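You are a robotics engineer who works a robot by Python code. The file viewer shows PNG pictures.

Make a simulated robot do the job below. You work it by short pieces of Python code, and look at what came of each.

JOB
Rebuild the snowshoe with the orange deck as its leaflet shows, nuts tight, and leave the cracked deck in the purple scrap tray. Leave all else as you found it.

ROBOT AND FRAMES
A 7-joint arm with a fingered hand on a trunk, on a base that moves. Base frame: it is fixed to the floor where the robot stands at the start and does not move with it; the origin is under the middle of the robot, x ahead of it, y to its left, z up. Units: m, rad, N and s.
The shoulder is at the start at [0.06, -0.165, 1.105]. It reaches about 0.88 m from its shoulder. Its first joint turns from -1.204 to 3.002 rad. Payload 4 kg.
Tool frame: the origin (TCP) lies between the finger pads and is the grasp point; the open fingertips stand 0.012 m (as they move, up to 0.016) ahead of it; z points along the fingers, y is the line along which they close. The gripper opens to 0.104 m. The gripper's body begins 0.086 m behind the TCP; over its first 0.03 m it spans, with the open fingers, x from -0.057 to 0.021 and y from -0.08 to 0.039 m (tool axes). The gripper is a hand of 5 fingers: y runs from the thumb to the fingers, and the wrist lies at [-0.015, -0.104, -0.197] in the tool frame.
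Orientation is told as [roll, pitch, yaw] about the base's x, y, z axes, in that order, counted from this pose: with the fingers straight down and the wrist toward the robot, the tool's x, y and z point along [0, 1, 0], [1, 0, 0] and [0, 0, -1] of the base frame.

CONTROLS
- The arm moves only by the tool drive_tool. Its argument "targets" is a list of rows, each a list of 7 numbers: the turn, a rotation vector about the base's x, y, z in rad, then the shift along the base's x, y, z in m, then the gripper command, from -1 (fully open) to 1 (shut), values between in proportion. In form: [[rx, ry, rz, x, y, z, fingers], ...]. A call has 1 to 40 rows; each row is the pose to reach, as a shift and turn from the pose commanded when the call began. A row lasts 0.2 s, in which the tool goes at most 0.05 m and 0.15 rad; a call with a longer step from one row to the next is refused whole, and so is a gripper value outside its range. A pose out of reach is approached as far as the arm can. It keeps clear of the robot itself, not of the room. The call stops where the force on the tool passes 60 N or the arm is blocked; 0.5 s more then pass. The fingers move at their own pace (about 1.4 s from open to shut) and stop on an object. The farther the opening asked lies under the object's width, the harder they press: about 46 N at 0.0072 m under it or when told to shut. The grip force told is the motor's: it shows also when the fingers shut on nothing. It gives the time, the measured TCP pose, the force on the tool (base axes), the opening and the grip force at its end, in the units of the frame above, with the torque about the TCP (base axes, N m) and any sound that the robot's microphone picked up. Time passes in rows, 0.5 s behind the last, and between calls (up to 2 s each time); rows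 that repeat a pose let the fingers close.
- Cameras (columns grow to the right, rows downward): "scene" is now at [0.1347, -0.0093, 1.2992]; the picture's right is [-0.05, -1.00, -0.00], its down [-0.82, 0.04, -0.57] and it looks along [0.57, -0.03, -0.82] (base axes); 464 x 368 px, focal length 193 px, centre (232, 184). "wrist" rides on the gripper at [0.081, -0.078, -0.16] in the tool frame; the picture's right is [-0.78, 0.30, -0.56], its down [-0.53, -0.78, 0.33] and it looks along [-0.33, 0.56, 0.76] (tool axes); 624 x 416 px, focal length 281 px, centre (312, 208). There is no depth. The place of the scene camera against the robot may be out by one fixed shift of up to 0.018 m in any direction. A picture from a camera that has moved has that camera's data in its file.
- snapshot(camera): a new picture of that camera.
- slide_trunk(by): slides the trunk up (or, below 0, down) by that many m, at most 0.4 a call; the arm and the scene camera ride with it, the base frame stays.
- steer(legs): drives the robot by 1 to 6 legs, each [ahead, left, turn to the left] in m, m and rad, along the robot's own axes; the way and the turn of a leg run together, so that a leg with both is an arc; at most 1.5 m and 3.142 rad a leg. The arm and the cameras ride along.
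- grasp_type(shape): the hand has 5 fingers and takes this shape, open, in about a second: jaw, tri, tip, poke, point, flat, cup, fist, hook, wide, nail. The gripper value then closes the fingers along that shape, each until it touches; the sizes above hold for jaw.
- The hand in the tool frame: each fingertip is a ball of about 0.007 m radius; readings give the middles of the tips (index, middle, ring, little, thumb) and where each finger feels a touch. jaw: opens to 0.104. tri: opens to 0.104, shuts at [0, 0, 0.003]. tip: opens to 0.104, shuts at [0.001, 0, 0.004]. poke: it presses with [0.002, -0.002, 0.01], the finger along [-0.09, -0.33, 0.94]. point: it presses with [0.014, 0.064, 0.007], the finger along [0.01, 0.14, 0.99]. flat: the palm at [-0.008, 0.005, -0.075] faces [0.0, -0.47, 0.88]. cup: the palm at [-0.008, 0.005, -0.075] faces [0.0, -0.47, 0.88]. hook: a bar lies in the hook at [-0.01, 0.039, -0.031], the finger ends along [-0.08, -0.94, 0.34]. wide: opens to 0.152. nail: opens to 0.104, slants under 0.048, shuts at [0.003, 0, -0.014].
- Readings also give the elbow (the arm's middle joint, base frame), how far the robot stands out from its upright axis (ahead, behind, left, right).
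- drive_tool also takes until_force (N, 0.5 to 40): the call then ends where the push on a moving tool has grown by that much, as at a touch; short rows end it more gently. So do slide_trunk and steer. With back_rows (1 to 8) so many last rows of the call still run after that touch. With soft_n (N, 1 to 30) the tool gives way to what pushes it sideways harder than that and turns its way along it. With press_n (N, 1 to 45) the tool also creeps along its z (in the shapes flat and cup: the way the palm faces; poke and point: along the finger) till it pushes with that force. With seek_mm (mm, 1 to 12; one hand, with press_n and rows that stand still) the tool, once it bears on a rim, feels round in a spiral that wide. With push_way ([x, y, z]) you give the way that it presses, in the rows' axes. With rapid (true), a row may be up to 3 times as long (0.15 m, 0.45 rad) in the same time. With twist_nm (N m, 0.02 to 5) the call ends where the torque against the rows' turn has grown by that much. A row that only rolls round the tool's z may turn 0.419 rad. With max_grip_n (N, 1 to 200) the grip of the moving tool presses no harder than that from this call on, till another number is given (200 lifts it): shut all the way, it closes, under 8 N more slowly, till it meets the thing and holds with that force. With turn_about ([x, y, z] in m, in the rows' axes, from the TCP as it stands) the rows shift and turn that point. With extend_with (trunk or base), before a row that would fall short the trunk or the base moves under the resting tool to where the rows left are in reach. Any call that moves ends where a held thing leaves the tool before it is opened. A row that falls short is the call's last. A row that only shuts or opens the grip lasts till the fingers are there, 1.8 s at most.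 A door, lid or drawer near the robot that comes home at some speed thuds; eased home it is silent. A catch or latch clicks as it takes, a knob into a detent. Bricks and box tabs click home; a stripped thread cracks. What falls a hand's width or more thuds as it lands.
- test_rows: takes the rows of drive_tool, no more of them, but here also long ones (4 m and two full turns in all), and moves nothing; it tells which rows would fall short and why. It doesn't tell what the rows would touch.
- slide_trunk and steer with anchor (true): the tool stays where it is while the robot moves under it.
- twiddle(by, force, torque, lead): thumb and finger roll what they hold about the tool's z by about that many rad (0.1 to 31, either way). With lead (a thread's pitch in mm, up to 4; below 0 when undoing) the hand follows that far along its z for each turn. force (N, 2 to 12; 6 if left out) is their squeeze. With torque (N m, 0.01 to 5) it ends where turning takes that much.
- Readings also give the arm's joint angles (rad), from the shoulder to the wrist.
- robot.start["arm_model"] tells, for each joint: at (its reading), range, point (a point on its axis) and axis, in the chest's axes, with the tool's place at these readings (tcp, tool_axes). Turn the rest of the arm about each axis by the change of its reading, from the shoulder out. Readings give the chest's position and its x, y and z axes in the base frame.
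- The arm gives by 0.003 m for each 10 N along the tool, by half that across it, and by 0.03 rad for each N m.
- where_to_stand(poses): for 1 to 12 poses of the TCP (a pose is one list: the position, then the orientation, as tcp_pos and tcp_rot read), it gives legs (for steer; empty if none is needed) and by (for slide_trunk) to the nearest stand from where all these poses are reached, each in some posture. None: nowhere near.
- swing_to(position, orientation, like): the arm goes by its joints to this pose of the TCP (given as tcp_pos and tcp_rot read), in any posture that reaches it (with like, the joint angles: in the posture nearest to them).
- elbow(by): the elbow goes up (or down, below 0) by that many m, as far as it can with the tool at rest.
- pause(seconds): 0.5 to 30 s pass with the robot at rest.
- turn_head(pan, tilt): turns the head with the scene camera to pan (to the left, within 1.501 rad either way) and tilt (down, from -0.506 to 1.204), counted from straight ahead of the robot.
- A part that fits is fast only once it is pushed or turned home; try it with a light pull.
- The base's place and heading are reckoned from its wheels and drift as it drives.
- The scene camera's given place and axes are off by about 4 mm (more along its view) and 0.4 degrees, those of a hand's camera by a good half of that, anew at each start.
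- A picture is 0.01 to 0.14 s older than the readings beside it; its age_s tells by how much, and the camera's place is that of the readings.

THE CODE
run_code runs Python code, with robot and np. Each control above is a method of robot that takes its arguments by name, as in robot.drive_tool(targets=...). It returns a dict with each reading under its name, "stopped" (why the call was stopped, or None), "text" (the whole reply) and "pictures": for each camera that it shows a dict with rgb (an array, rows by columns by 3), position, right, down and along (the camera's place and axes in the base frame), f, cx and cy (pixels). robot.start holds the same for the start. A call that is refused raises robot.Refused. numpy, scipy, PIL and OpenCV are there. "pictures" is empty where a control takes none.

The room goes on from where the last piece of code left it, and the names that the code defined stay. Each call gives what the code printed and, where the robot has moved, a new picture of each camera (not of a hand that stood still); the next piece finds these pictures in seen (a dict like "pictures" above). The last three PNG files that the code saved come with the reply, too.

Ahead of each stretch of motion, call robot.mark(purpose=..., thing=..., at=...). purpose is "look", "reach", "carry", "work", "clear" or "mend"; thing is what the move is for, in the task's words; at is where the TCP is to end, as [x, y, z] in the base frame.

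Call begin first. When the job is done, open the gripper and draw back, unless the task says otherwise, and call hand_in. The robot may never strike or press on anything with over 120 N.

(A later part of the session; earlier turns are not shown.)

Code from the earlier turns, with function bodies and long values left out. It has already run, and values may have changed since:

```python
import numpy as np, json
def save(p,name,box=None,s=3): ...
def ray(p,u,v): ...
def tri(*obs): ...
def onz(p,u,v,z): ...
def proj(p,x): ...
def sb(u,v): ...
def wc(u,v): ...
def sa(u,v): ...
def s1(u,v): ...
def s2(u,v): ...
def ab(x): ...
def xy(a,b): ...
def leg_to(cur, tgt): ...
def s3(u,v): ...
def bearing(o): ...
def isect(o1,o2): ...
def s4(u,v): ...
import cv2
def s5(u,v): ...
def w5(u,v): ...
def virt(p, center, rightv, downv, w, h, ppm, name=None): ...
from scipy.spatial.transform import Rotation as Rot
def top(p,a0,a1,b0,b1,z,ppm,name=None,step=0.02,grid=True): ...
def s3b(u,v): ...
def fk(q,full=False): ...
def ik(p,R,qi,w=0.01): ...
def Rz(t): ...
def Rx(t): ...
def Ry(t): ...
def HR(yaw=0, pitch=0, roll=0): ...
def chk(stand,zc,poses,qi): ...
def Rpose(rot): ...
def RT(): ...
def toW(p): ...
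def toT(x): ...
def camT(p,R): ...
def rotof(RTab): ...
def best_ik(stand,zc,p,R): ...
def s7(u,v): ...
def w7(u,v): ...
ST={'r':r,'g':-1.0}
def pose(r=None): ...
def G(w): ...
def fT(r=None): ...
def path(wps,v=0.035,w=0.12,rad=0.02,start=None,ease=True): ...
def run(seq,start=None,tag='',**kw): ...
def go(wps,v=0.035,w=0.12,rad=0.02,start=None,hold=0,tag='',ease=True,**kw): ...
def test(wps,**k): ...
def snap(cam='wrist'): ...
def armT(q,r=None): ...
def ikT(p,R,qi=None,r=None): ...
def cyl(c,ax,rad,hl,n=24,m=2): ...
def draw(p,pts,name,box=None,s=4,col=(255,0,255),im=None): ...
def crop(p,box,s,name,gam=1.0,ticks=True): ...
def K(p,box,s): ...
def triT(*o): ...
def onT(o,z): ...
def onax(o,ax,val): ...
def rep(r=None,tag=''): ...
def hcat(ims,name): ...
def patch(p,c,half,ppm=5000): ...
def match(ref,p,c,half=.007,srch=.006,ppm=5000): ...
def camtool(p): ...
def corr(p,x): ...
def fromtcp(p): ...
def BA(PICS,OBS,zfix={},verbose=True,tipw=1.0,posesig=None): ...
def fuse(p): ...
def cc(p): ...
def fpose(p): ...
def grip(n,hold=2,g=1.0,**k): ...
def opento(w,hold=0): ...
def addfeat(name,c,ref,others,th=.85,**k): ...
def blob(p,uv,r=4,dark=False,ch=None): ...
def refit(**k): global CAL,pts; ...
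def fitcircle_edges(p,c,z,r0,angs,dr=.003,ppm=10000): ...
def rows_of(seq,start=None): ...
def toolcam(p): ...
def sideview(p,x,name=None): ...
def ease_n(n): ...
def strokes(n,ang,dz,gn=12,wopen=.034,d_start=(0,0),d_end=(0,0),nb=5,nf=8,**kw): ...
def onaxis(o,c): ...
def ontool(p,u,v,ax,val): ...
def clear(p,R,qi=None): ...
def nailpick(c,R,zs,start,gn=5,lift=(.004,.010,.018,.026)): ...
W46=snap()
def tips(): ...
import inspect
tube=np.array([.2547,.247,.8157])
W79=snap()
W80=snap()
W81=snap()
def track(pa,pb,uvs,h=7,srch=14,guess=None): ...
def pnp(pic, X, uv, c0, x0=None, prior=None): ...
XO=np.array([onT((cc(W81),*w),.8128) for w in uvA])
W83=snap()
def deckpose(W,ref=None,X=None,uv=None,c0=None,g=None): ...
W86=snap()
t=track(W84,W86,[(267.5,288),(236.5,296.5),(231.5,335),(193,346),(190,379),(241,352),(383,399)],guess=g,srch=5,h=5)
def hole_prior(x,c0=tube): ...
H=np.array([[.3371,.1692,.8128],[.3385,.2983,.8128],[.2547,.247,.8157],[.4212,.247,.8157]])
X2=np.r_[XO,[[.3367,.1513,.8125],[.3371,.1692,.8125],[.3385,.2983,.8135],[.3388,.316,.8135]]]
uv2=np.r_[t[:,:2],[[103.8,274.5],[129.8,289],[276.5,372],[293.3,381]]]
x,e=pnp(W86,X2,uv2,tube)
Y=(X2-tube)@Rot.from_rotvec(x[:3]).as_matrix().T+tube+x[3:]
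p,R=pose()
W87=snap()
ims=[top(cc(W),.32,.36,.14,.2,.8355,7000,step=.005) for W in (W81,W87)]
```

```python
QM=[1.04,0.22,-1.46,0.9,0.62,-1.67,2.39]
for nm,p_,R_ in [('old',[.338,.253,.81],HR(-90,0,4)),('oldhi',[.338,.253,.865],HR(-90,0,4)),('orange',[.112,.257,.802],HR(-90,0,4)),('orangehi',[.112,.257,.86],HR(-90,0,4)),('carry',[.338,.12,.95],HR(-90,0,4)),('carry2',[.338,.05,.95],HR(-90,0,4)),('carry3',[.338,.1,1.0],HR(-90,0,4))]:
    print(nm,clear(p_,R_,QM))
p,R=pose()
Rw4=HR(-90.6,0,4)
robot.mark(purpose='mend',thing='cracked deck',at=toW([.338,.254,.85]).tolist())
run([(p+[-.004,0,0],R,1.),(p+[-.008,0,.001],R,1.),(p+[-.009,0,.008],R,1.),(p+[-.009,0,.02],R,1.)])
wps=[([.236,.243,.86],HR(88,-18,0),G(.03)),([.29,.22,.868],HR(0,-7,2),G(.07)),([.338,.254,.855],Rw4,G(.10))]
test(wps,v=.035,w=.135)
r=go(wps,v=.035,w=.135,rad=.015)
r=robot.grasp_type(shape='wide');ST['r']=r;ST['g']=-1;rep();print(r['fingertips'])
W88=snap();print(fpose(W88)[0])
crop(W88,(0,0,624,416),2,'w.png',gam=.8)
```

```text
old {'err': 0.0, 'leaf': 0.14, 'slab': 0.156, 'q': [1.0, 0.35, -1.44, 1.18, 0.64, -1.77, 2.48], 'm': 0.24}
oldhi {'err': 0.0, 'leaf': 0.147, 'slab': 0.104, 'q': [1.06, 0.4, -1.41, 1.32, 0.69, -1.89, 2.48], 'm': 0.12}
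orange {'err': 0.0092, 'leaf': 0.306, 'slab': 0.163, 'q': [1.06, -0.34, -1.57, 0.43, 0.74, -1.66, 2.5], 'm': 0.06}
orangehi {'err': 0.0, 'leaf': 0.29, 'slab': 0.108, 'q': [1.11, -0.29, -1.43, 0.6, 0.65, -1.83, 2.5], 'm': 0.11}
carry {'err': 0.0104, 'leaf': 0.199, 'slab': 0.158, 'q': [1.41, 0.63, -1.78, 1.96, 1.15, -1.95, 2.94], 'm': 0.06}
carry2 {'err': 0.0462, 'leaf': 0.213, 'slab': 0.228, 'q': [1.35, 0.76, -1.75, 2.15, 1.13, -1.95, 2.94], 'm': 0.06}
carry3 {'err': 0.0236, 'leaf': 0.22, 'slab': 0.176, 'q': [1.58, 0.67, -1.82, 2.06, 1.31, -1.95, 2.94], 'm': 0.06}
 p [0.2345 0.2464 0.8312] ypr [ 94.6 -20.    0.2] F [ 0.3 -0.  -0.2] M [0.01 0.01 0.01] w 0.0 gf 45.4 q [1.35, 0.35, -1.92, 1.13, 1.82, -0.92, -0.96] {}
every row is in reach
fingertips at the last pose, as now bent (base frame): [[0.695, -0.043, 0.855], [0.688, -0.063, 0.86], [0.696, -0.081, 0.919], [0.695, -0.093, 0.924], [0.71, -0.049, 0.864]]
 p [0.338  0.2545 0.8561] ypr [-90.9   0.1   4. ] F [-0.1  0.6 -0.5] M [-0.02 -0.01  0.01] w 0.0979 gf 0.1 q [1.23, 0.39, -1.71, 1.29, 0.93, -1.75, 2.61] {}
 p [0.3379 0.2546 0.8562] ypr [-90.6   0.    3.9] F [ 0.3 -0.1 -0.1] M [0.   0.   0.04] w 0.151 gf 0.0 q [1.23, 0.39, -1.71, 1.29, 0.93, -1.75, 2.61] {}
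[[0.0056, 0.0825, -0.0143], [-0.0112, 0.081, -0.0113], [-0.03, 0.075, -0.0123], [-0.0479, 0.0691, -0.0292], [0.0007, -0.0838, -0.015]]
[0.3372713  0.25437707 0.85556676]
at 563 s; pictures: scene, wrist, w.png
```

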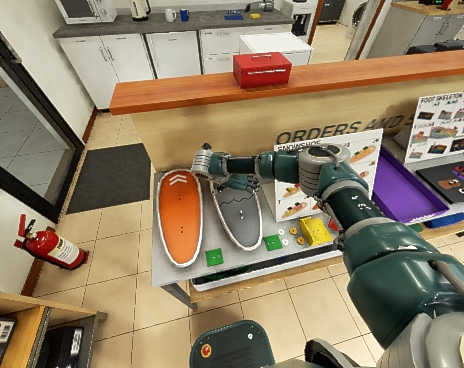

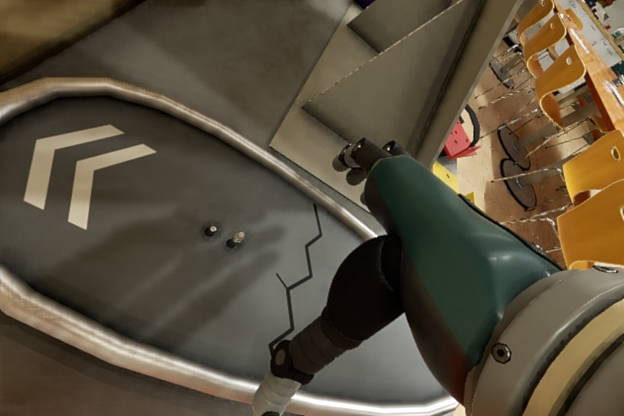

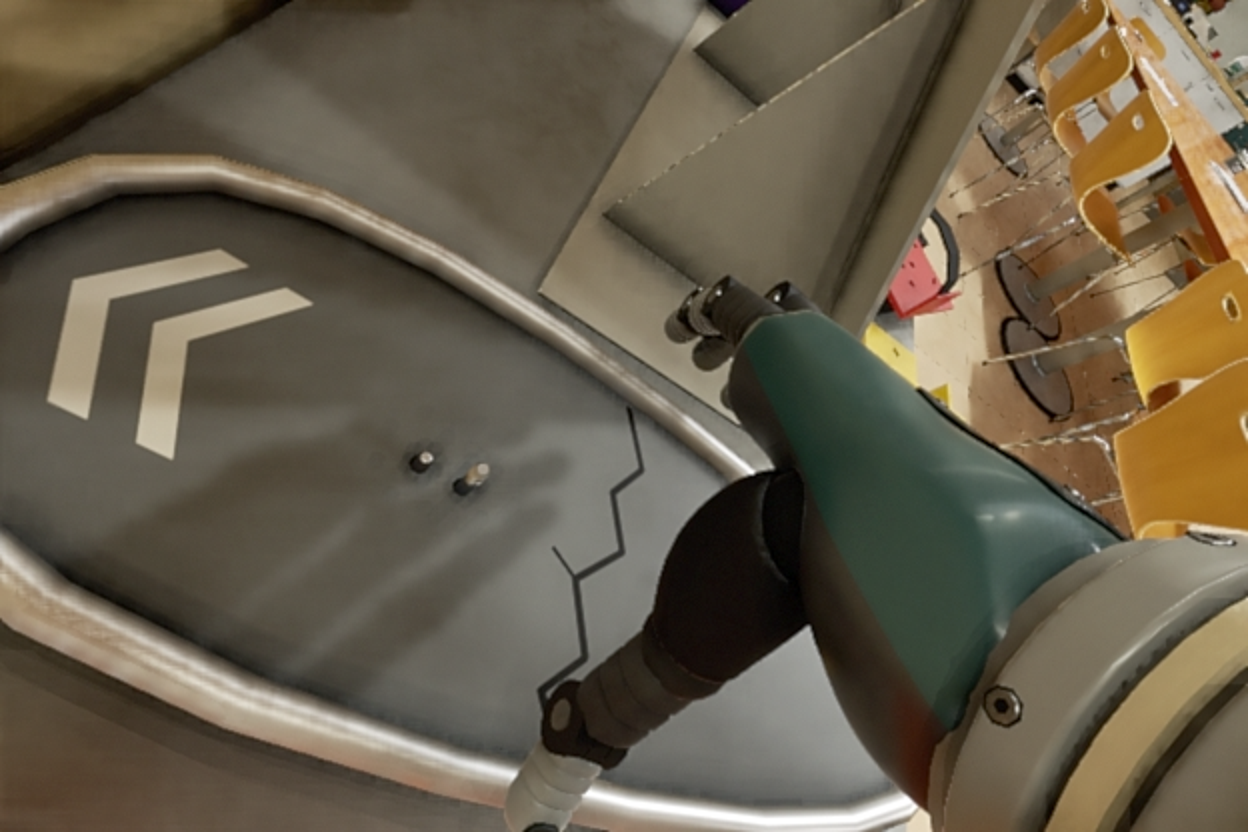

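```python
Gw=lambda w: float(np.clip(1-2*w/.152,-1,1))
def tipsall():
    p,R=pose();ft=np.array(ST['r']['fingertips'])
    print('   tool',ft[[0,1,2,4]].round(4).tolist());print('   table',[(p+R@f).round(4).tolist() for f in ft[[0,1,2,4]]])
robot.mark(purpose='reach',thing='cracked deck',at=toW([.338,.256,.813]).tolist())
st=fpose(W88)
r=go([([.338,.256,.845],Rw4,Gw(.117)),([.338,.256,.832],Rw4,Gw(.117))],v=.006,rad=.001,start=st,hold=2)
tipsall()
W89=snap();print(fpose(W89)[0])
crop(W89,(0,0,624,416),2,'w.png',gam=.8)
top(cc(W89),.23,.45,.2,.36,.8157,5000,'t.png',step=.01)
```

```text
p [0.3387 0.2562 0.8322] ypr [-90.7   0.    3.9] F [0.3 0.6 0.3] M [-0.02 -0.02 -0.04] w 0.1186 gf 0.0 q [1.19, 0.36, -1.71, 1.22, 0.9, -1.71, 2.6] {'mean force': [-0.21, -0.35, 0.13]}
   tool [[0.0063, 0.0647, -0.0009], [-0.0103, 0.0667, 0.0001], [-0.0267, 0.067, -0.0035], [0.0001, -0.0661, -0.0021]]
   table [[0.4035, 0.2616, 0.8335], [0.4053, 0.245, 0.8314], [0.4054, 0.2284, 0.8339], [0.2726, 0.257, 0.8343]]
[0.33742395 0.25487279 0.83208414]
at 565 s; pictures: scene, wrist, w.png, t.png
```

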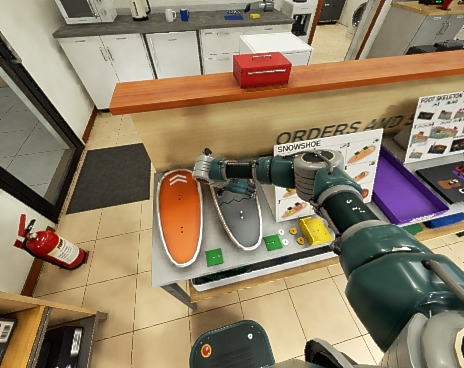

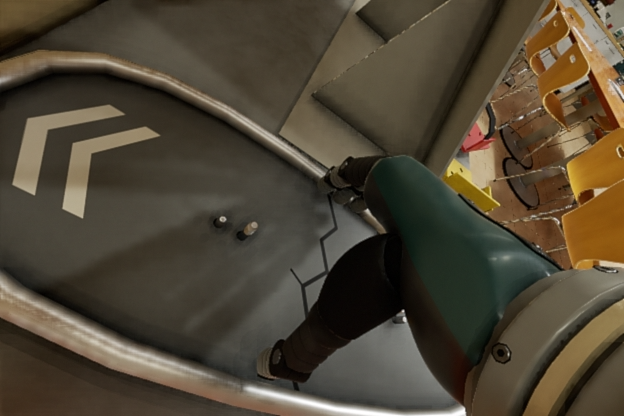

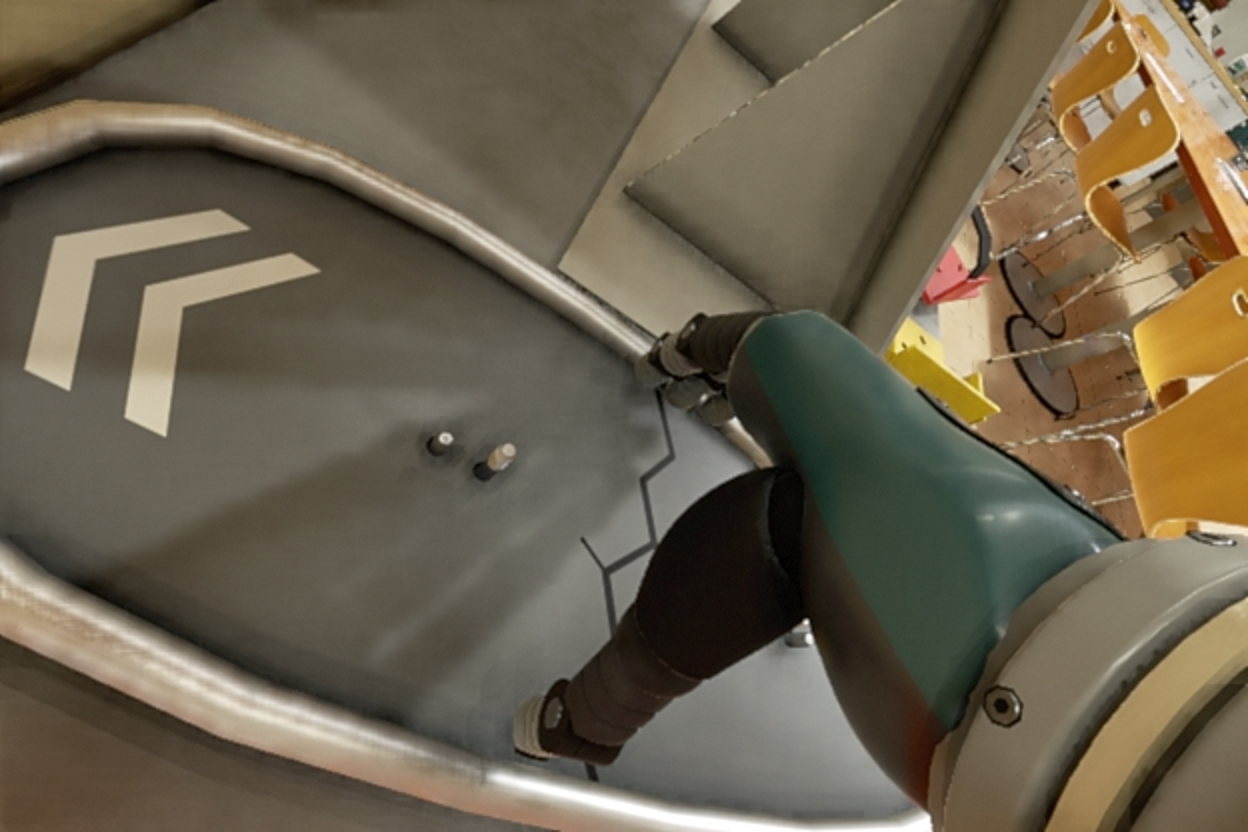

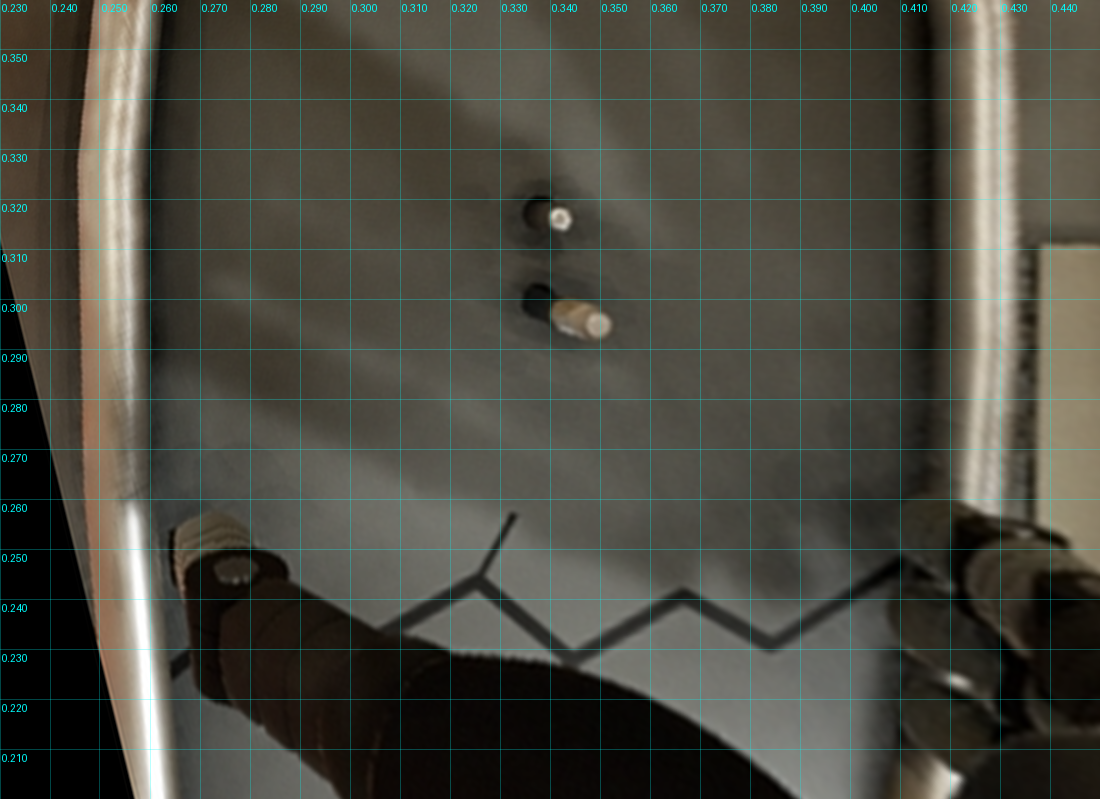

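```python
st=fpose(W89)
r=go([([.3365,.256,.824],Rw4,None),([.3365,.256,.812],Rw4,None)],v=.004,rad=.001,start=st,until_force=3);tipsall()
r=robot.drive_tool(targets=[[0,0,0,0,0,0,Gw(w)] for w in (.122,.126,.130,.130,.130,.130,.130)],press_n=4);ST['r']=r;ST['g']=Gw(.130);rep();tipsall()
W90=snap();print(fpose(W90)[0])
crop(W90,(150,110,450,416),3.3,'w.png',gam=.7)
```

```text
p [0.3382 0.258  0.8202] ypr [-90.5   0.2   4. ] F [0.6 1.  0.5] M [-0.02 -0.05  0.02] w 0.1173 gf 0.0 q [1.17, 0.34, -1.71, 1.18, 0.89, -1.69, 2.59] {'stopped': "stopped in row 6: the force on the tool changed by as much as was asked; the commanded pose now lies on the row's line, as far along as the tool got", 'touch': [None, [-0.0151, 0.0693, 0.0081], None, None, None]}
   tool [[0.0063, 0.0647, -0.0009], [-0.0103, 0.0667, 0.0001], [-0.0267, 0.067, -0.0035], [0.0001, -0.0661, -0.0021]]
   table [[0.4029, 0.2636, 0.8217], [0.4048, 0.2471, 0.8196], [0.4049, 0.2305, 0.8221], [0.2721, 0.2585, 0.8221]]
 p [0.3373 0.2589 0.8199] ypr [-90.7  -0.8   4.1] F [ 1.8  0.8 14. ] M [-0.09  0.57 -0.01] w 0.1214 gf 6.3 q [1.17, 0.34, -1.7, 1.17, 0.89, -1.67, 2.58] {'mean force': [-0.18, -0.01, 5.55], 'touch': [None, [-0.0147, 0.0682, 0.0066], None, None, [-0.0057, -0.0565, 0.0097]]}
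   tool [[0.0052, 0.0594, 0.0003], [-0.0115, 0.0651, -0.002], [-0.0273, 0.0726, -0.0079], [-0.0002, -0.0511, 0.003]]
   table [[0.3968, 0.2634, 0.8191], [0.4023, 0.2465, 0.8202], [0.4096, 0.2302, 0.8248], [0.2862, 0.2596, 0.8176]]
[0.33687213 0.25889896 0.81968099]
at 569 s; pictures: scene, wrist, w.png
```

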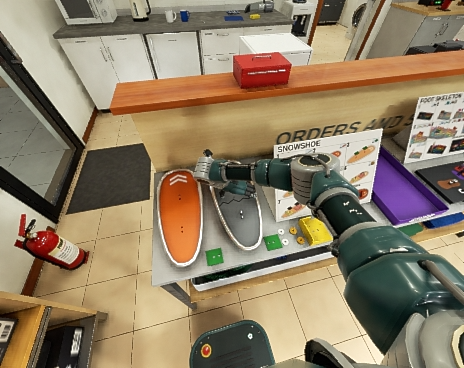

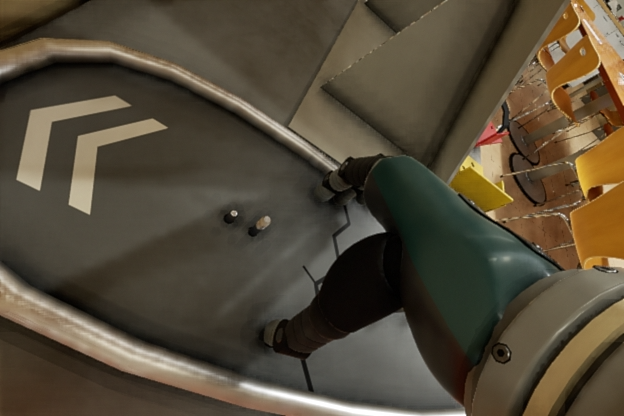

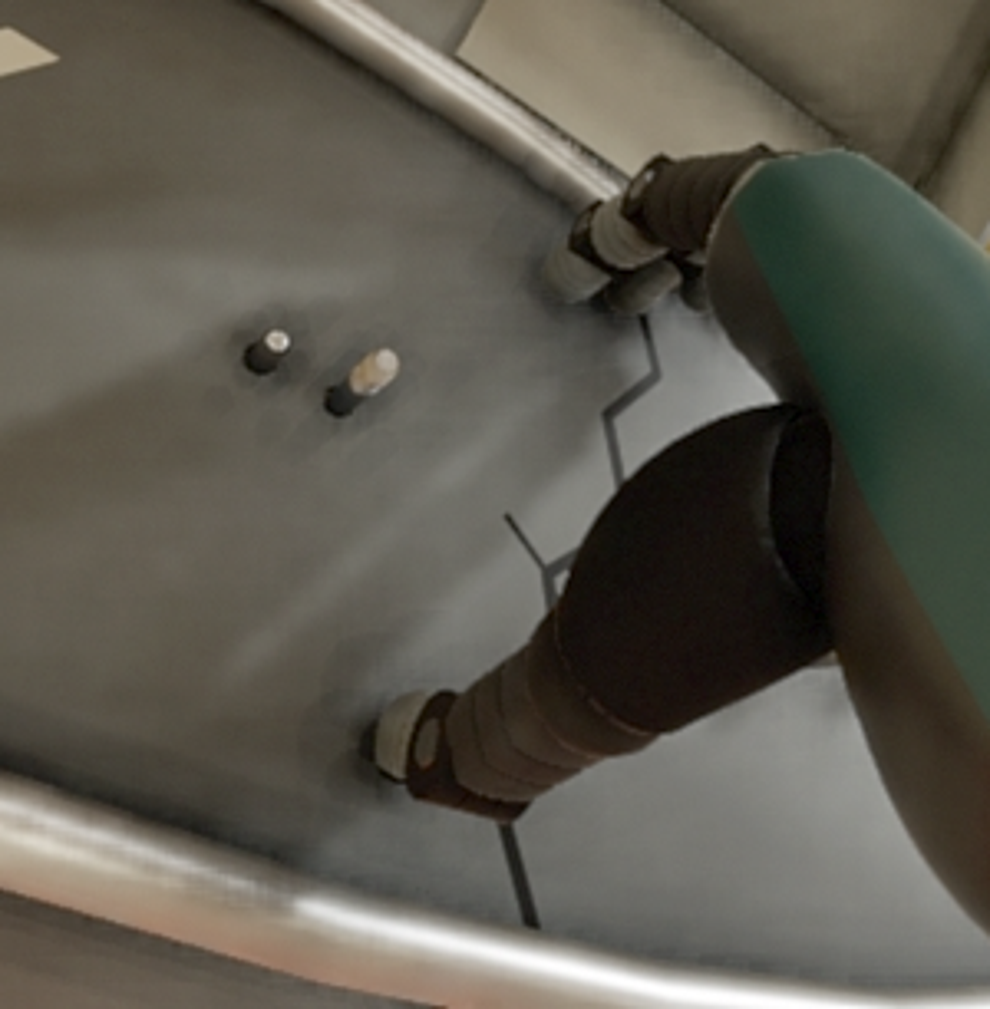

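```python
p,R=pose()
r=run([(p+[0,-.0005*i,-.0004*i],R,-1.) for i in (1,2,3,4)]+[(p+[0,-.002,-.0016],R,-1.)]*4);tipsall()
W91=snap();print(fpose(W91)[0])
crop(W91,(150,110,450,416),3.3,'w.png',gam=.7)
```

```text
p [0.3368 0.255  0.8128] ypr [-90.8   0.4   4.2] F [ 1.5 -0.9  2.4] M [-0.07 -0.21  0.03] w 0.1521 gf 0.1 q [1.15, 0.33, -1.71, 1.17, 0.87, -1.69, 2.6] {'mean force': [1.1, 0.34, 1.77], 'touch': [None, [-0.0154, 0.087, -0.0069], None, None, None]}
   tool [[0.0061, 0.0829, -0.0142], [-0.011, 0.0838, -0.0141], [-0.027, 0.0838, -0.0169], [-0.0003, -0.0839, -0.0163]]
   table [[0.4197, 0.2589, 0.828], [0.4203, 0.2418, 0.8266], [0.4201, 0.2256, 0.8283], [0.2528, 0.2547, 0.8284]]
[0.33603044 0.25438307 0.81285596]
at 572 s; pictures: scene, wrist, w.png
```

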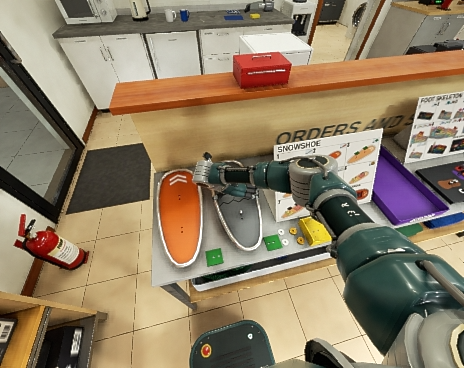

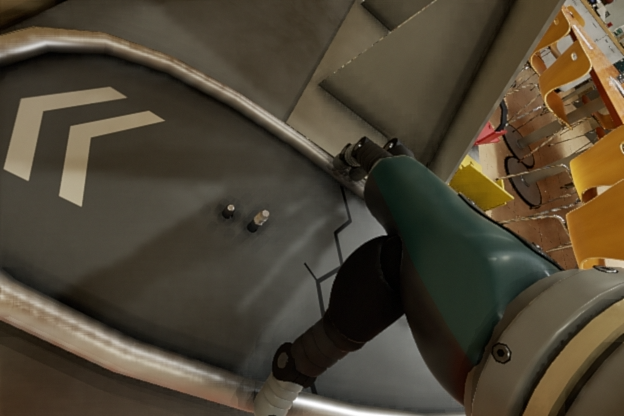

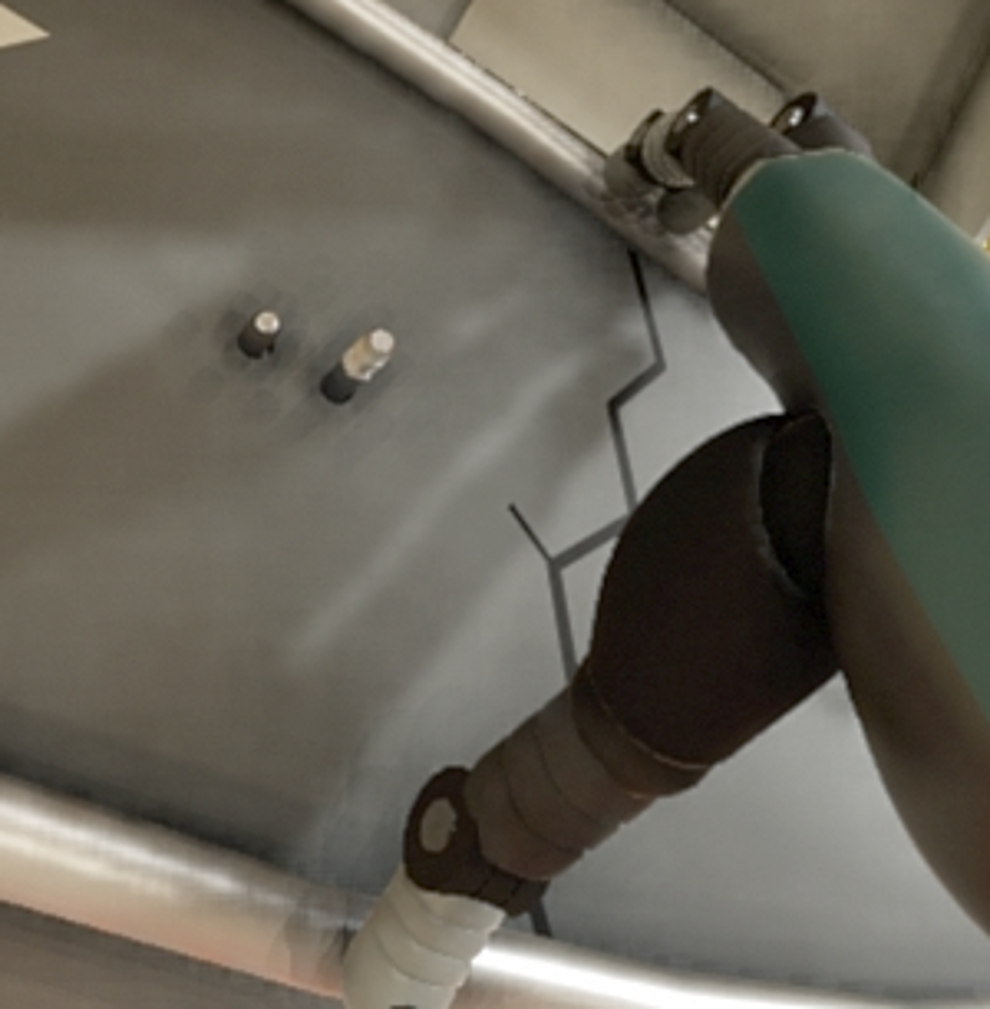

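```python
ims=[]
for n in ['S0','S1','S2','S3','S4','S5','S6','S7','W0','W5','W6','W7','W8']:
    P_=globals()[n]
    if isinstance(P_,dict) and 'pictures' in P_: P_=P_['pictures'].get('scene' if n[0]=='S' else 'wrist')
    if not P_ or 'rgb' not in P_: print(n,'none');continue
    X=toW([.11,.24,.79]);uv=proj(P_,X);d=(X-np.array(P_['position']))@np.array(P_['along'])
    print(n,toT(P_['position']).round(2),uv.round(0),round(d,2))
```

```text
S0 [-0.21  0.38  1.3 ] [256. 186.] 0.61
S1 [-0.27  0.31  1.31] [100. 266.] 0.5
S2 [-0.24  0.48  1.32] [480. 429.] 0.33
S3 [-0.21  0.26  1.3 ] [111. 277.] 0.47
S4 [-0.19 -0.04  1.3 ] [ -9. 483.] 0.3
S5 [ 0.31 -0.45  1.32] [157. 183.] 0.83
S6 [ 0.31 -0.45  1.44] [163. 202.] 0.91
S7 [ 0.22 -0.19  1.48] [180. 214.] 0.78
W0 [0.03 0.05 1.11] [-114.  159.] 0.21
W5 [ 0.57 -0.18  1.11] [ -44. -191.] 0.33
W6 [ 0.57 -0.18  1.23] [-11. -78.] 0.42
W7 [0.31 0.02 1.14] [324. 230.] 0.46
W8 [0.41 0.05 1.06] [332. 167.] 0.44
at 572 s; pictures: none, as the robot has not moved
```

```python
def pic(n):
    P_=globals()[n]
    return P_['pictures'].get('scene' if n[0]=='S' else 'wrist') if 'pictures' in P_ else P_
crop(pic('S0'),(170,110,350,240),8,'a.png',gam=.7)
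crop(pic('S5'),(115,140,215,225),10,'b.png',gam=.7)
crop(W46,(300,40,624,300),4,'c.png',gam=.6)
```

```text
at 572 s; pictures: a.png, b.png, c.png
```

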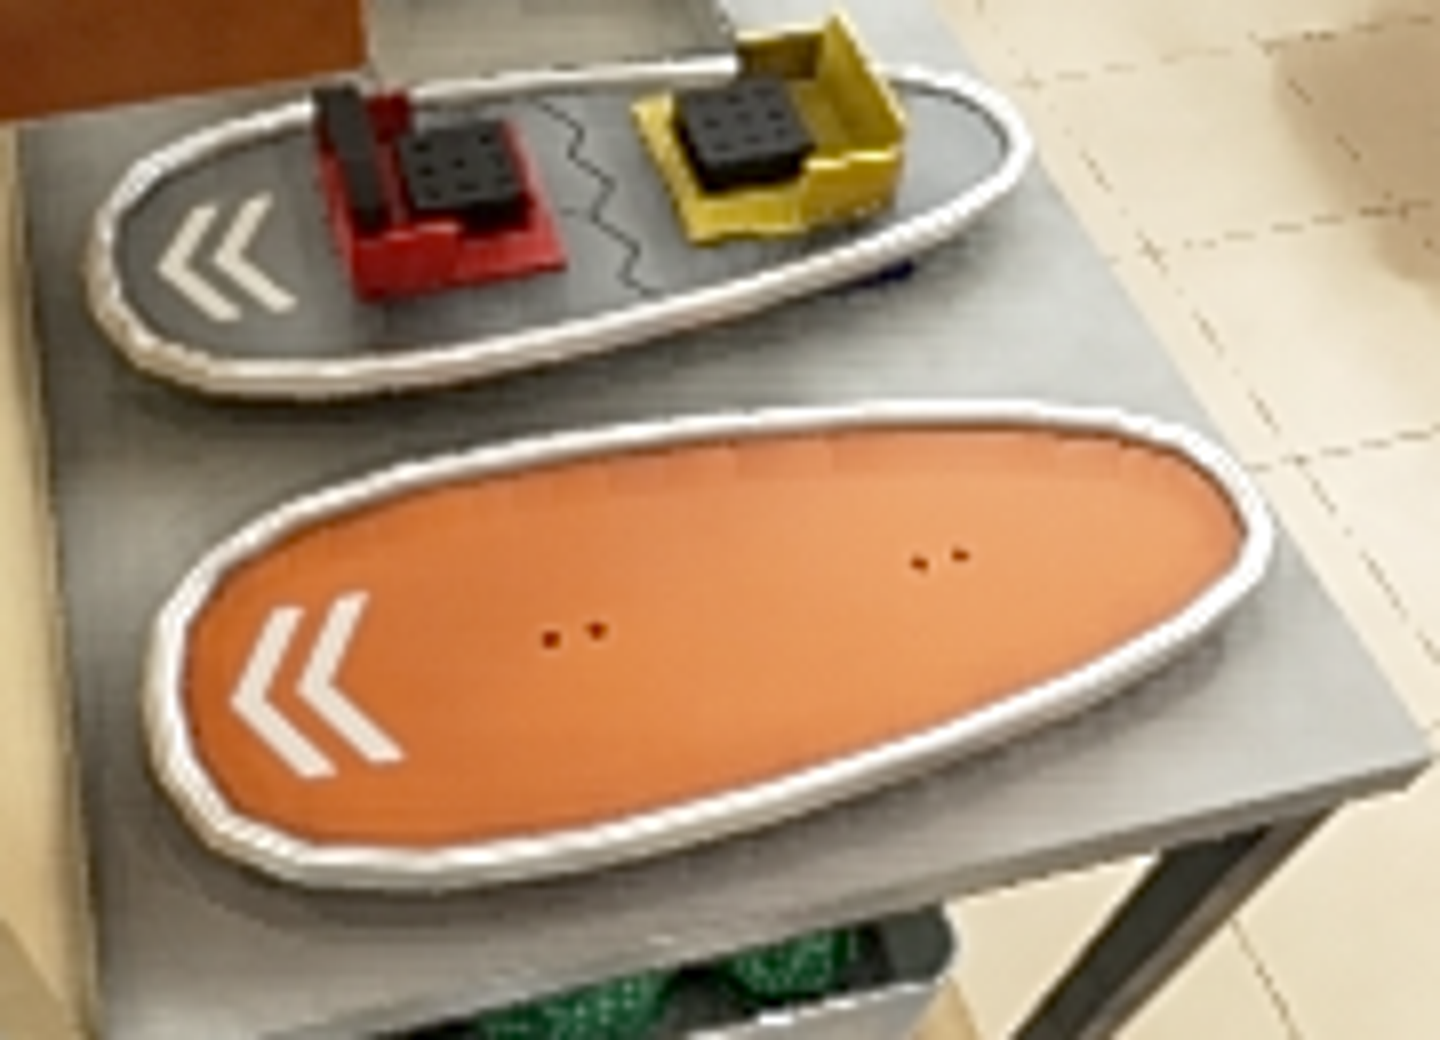

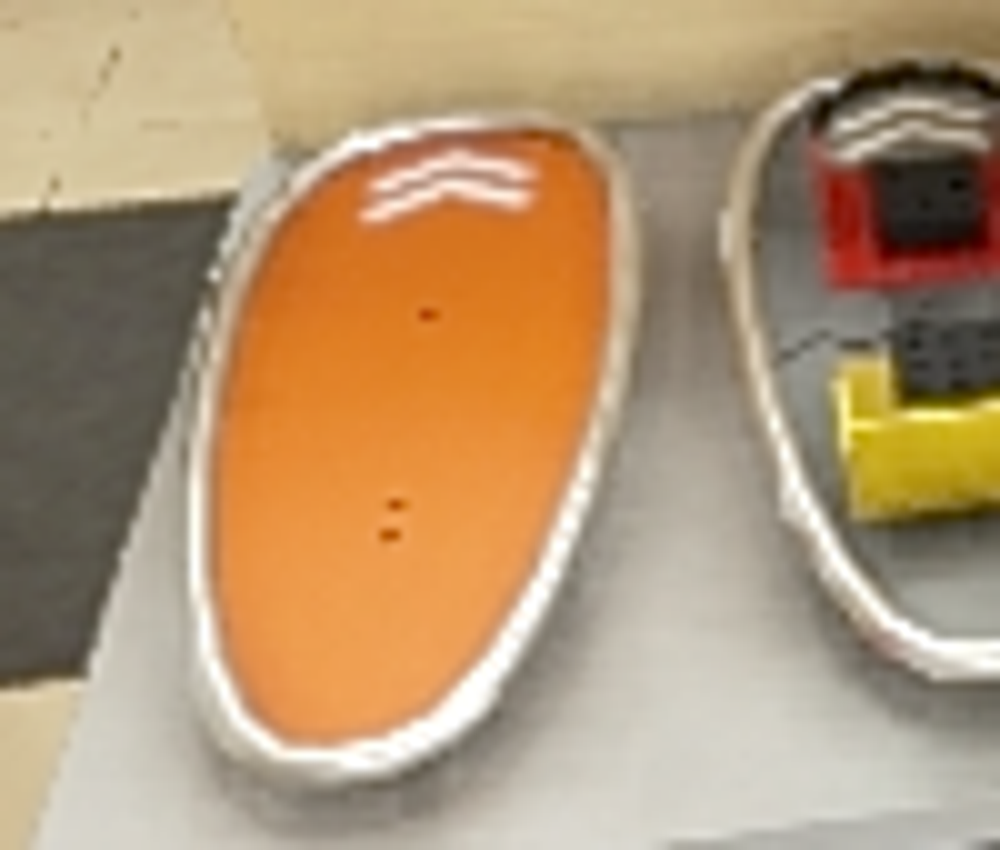

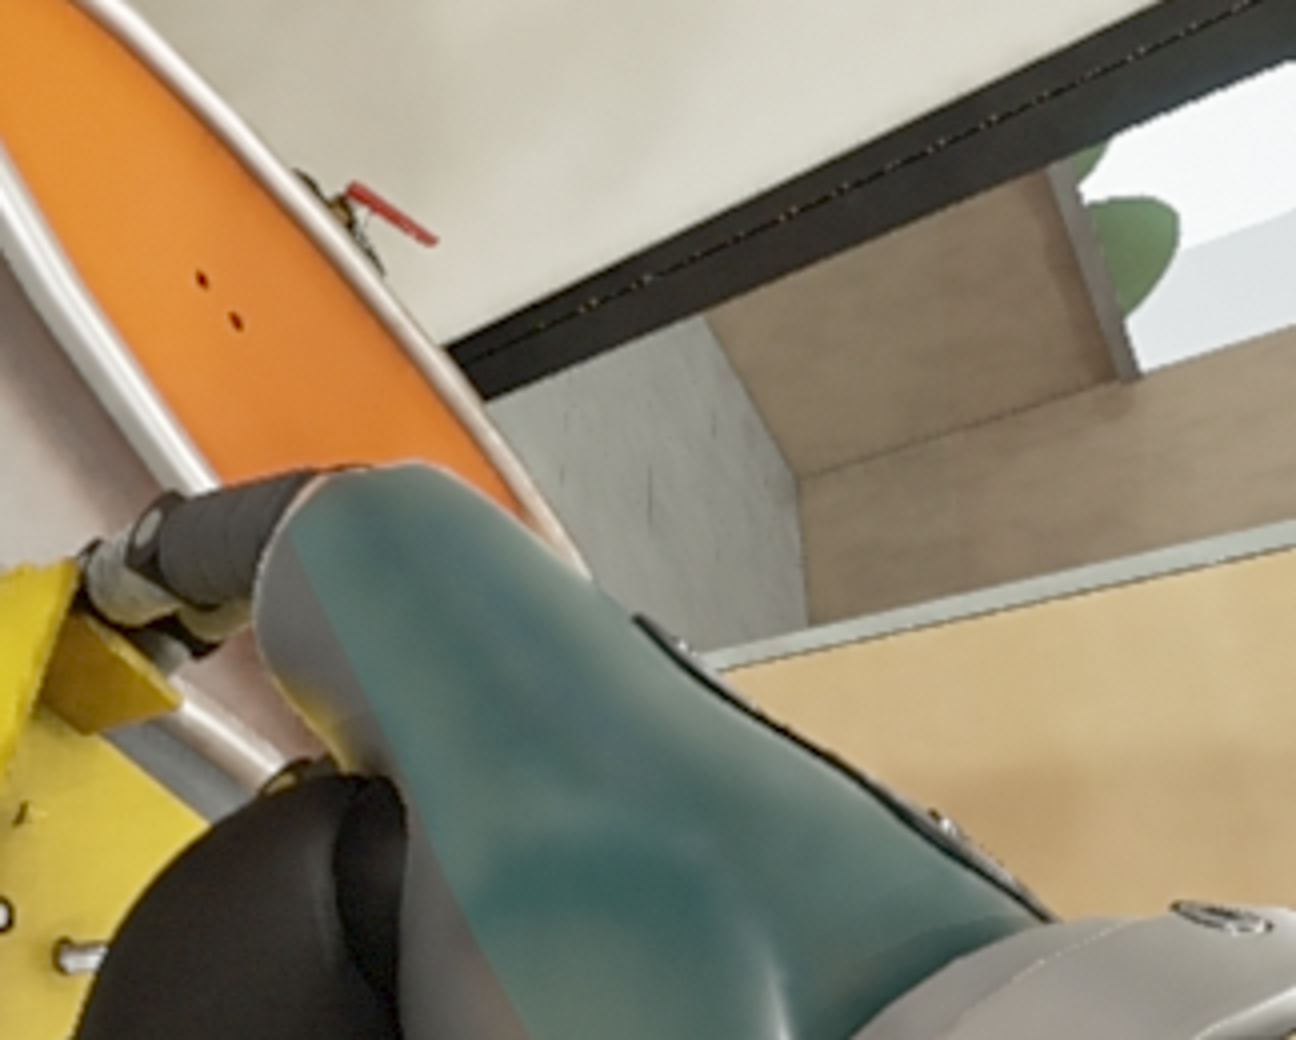

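```python
for nm,uv in dict(tip=(322.1,237.1),dip=(338.6,222.1),mid=(359.3,203.6)).items(): print('W79',nm,ontool(W79,*uv,0,-.009))
hcat([crop(W,(280,150,400,300),5,None,gam=.7) for W in (W80,W81,W83)],'a.png')
# tube silhouettes, left rim, cut at b
def sil(W,b,a0=.232,a1=.28,z=.814):
    c=cc(W);A=np.arange(a0,a1,.0001);im=np.asarray(c['rgb']).astype('float32')
    out=[]
    for db in np.linspace(-.004,.004,9):
        uv=np.array([proj(c,toW([a-db*.09,b+db,z])) for a in A])-.5
        out.append(cv2.remap(im,uv[None,:,0].astype('float32'),uv[None,:,1].astype('float32'),cv2.INTER_CUBIC)[0])
    return A,np.mean(out,0),toT(c['position'])
ims=[top(cc(globals()['W%d'%n]),.24,.285,.16,.21,.814,7000,step=.005) for n in (80,64,46,10,67)]
hcat(ims,'b.png')
```

```text
W79 tip [-0.009   0.0258  0.0051]
W79 dip [-0.009   0.0339 -0.012 ]
W79 mid [-0.009   0.0429 -0.0316]
at 572 s; pictures: a.png, b.png
```

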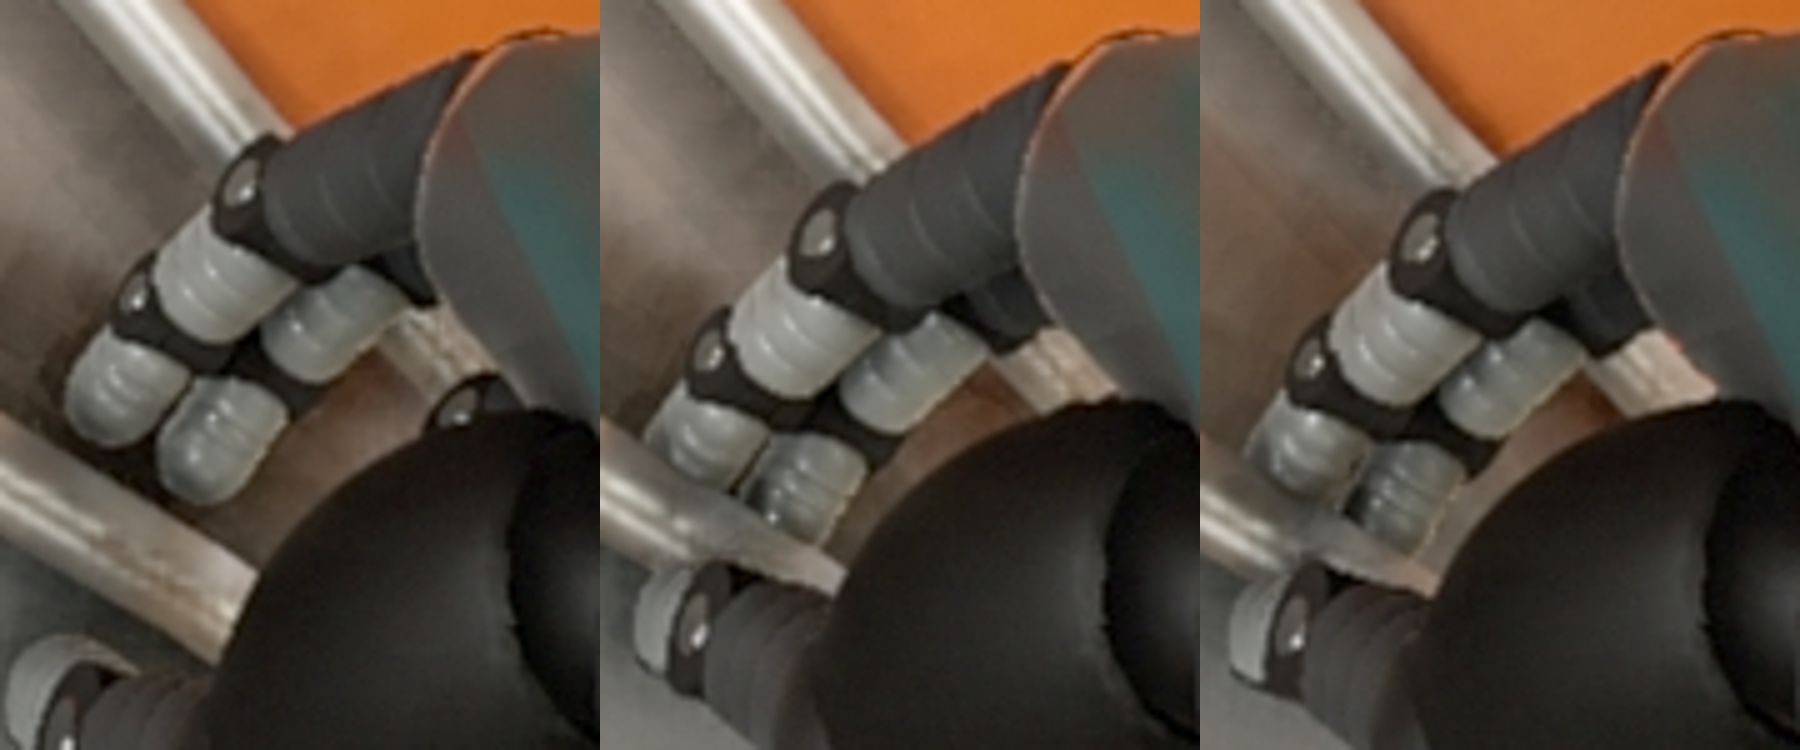

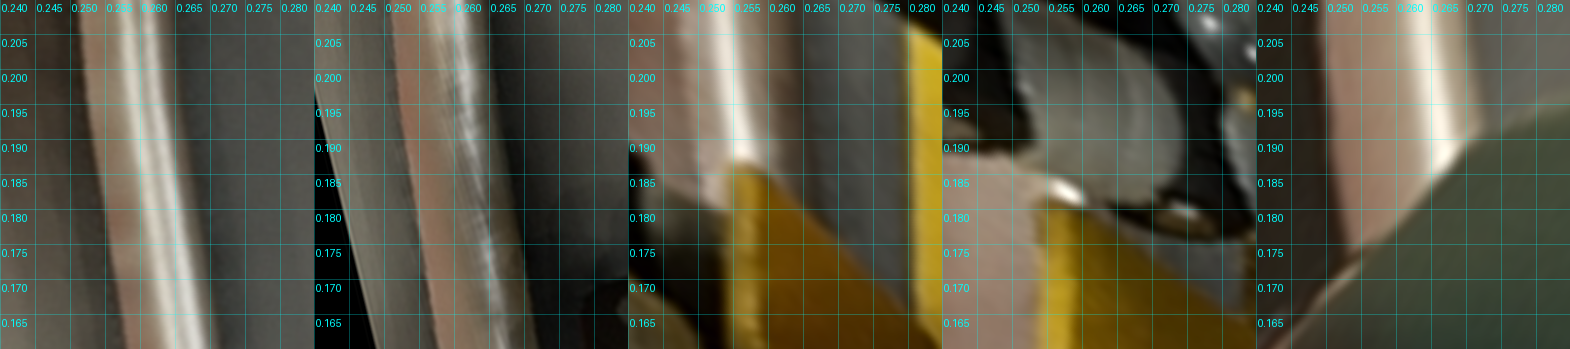

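```python
Rd=HR(94.7,-32,0)
tube=np.array([.2550,.2445,.815])
tgt=np.array([.2550,.2445,.8146])
robot.mark(purpose='mend',thing='cracked deck',at=toW(tgt).tolist())
p,R=pose()
run([(p+[0,0,z],R,-1.) for z in (.006,.02,.036,.046)])
r=robot.grasp_type(shape='tri');ST['r']=r;ST['g']=-1
pre=tgt-Rd@np.array([0,0,.022])
wps=[([.29,.225,.872],HR(0,-9,2),G(.06)),([.247,.24,.862],HR(85,-29,0),G(.026)),(pre+[0,0,.008],Rd,G(.023)),(pre,Rd,G(.023))]
test(wps,v=.035,w=.135)
r=go(wps,v=.035,w=.135,rad=.01,hold=1)
W92=snap();print(fpose(W92)[0],pre);tipsall()
top(cc(W92),.17,.29,.19,.31,.8157,6000,'t.png',step=.01)
```

```text
p [0.3379 0.2563 0.8584] ypr [-90.7   0.1   4.1] F [-0.6 -0.4 -0.5] M [ 0.02 -0.01 -0.03] w 0.1521 gf 0.1 q [1.21, 0.39, -1.67, 1.29, 0.9, -1.78, 2.6] {}
every row is in reach
fingertips at the last pose, as now bent (base frame): [[0.558, -0.097, 0.8], [0.555, -0.08, 0.799], [0.577, -0.058, 0.88], [0.572, -0.048, 0.887], [0.654, -0.065, 0.864]]
 p [0.2439 0.2404 0.8333] ypr [ 94.8 -31.9   0.2] F [ 0.2 -0.   0. ] M [-0.   -0.01  0.  ] w 0.0228 gf 0.0 q [1.38, 0.28, -1.96, 1.14, 1.65, -1.03, -0.79] {}
[0.24368425 0.24049623 0.83287666] [0.24338098 0.24354474 0.83325706]
   tool [[0.01, 0.0188, 0.0036], [-0.0093, 0.019, 0.004], [-0.0252, -0.0064, -0.056], [0.0006, -0.0187, 0.0031]]
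   table [[0.2307, 0.2293, 0.8204], [0.2292, 0.2485, 0.8198], [0.2178, 0.2637, 0.8842], [0.2614, 0.2413, 0.8405]]
at 580 s; pictures: scene, wrist, t.png
```

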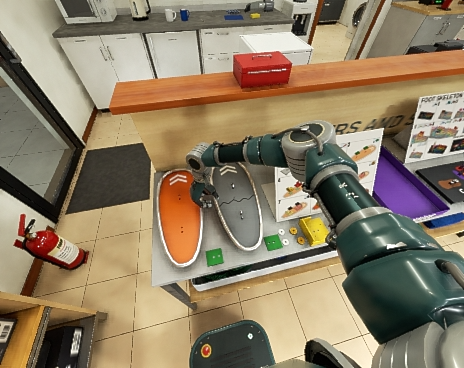

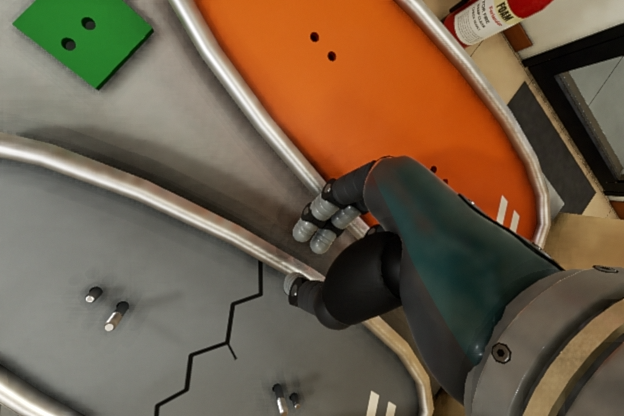

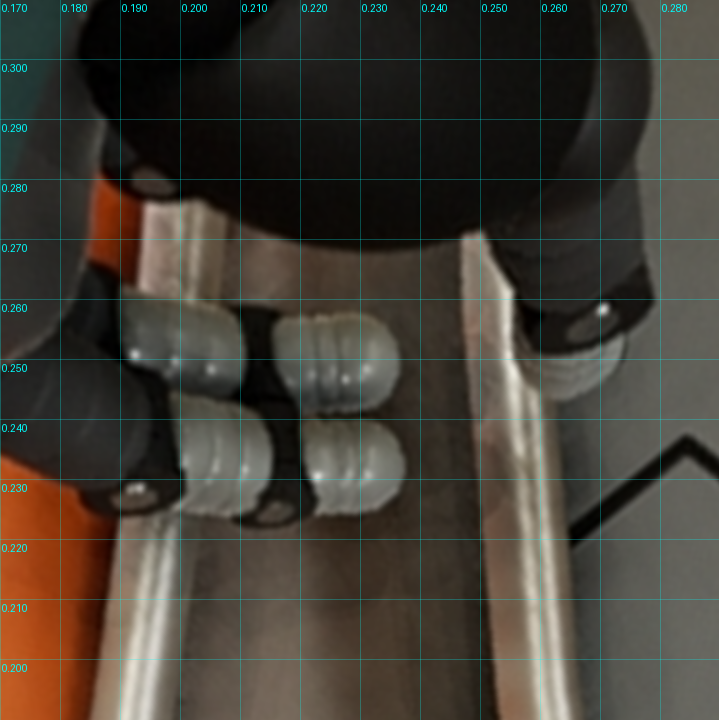

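```python
p,R=pose()
r=go([(p+[.0115,.001,-.0185],R,None)],v=.004,rad=.001,until_force=3,hold=1)
W93=snap();print(fpose(W93)[0],tgt);tipsall()
hcat([crop(W,(260,150,400,320),5,None,gam=.7) for W in (W80,W93)],'a.png')
```

```text
p [0.2539 0.2428 0.8136] ypr [ 94.8 -31.7   0.1] F [1.4 0.1 1.8] M [0.01 0.12 0.01] w 0.0243 gf 0.0 q [1.34, 0.29, -1.95, 1.1, 1.64, -1.01, -0.83] {'touch': [None, [-0.0089, 0.0488, -0.0207], None, None, None]}
[0.25371957 0.24346058 0.81411993] [0.255  0.2445 0.8146]
   tool [[0.01, 0.0188, 0.0036], [-0.0093, 0.019, 0.004], [-0.0252, -0.0064, -0.056], [-0.0004, -0.0199, 0.0033]]
   table [[0.2407, 0.2317, 0.8007], [0.2391, 0.2509, 0.8002], [0.2279, 0.266, 0.8646], [0.2725, 0.2448, 0.8212]]
at 582 s; pictures: scene, wrist, a.png
```

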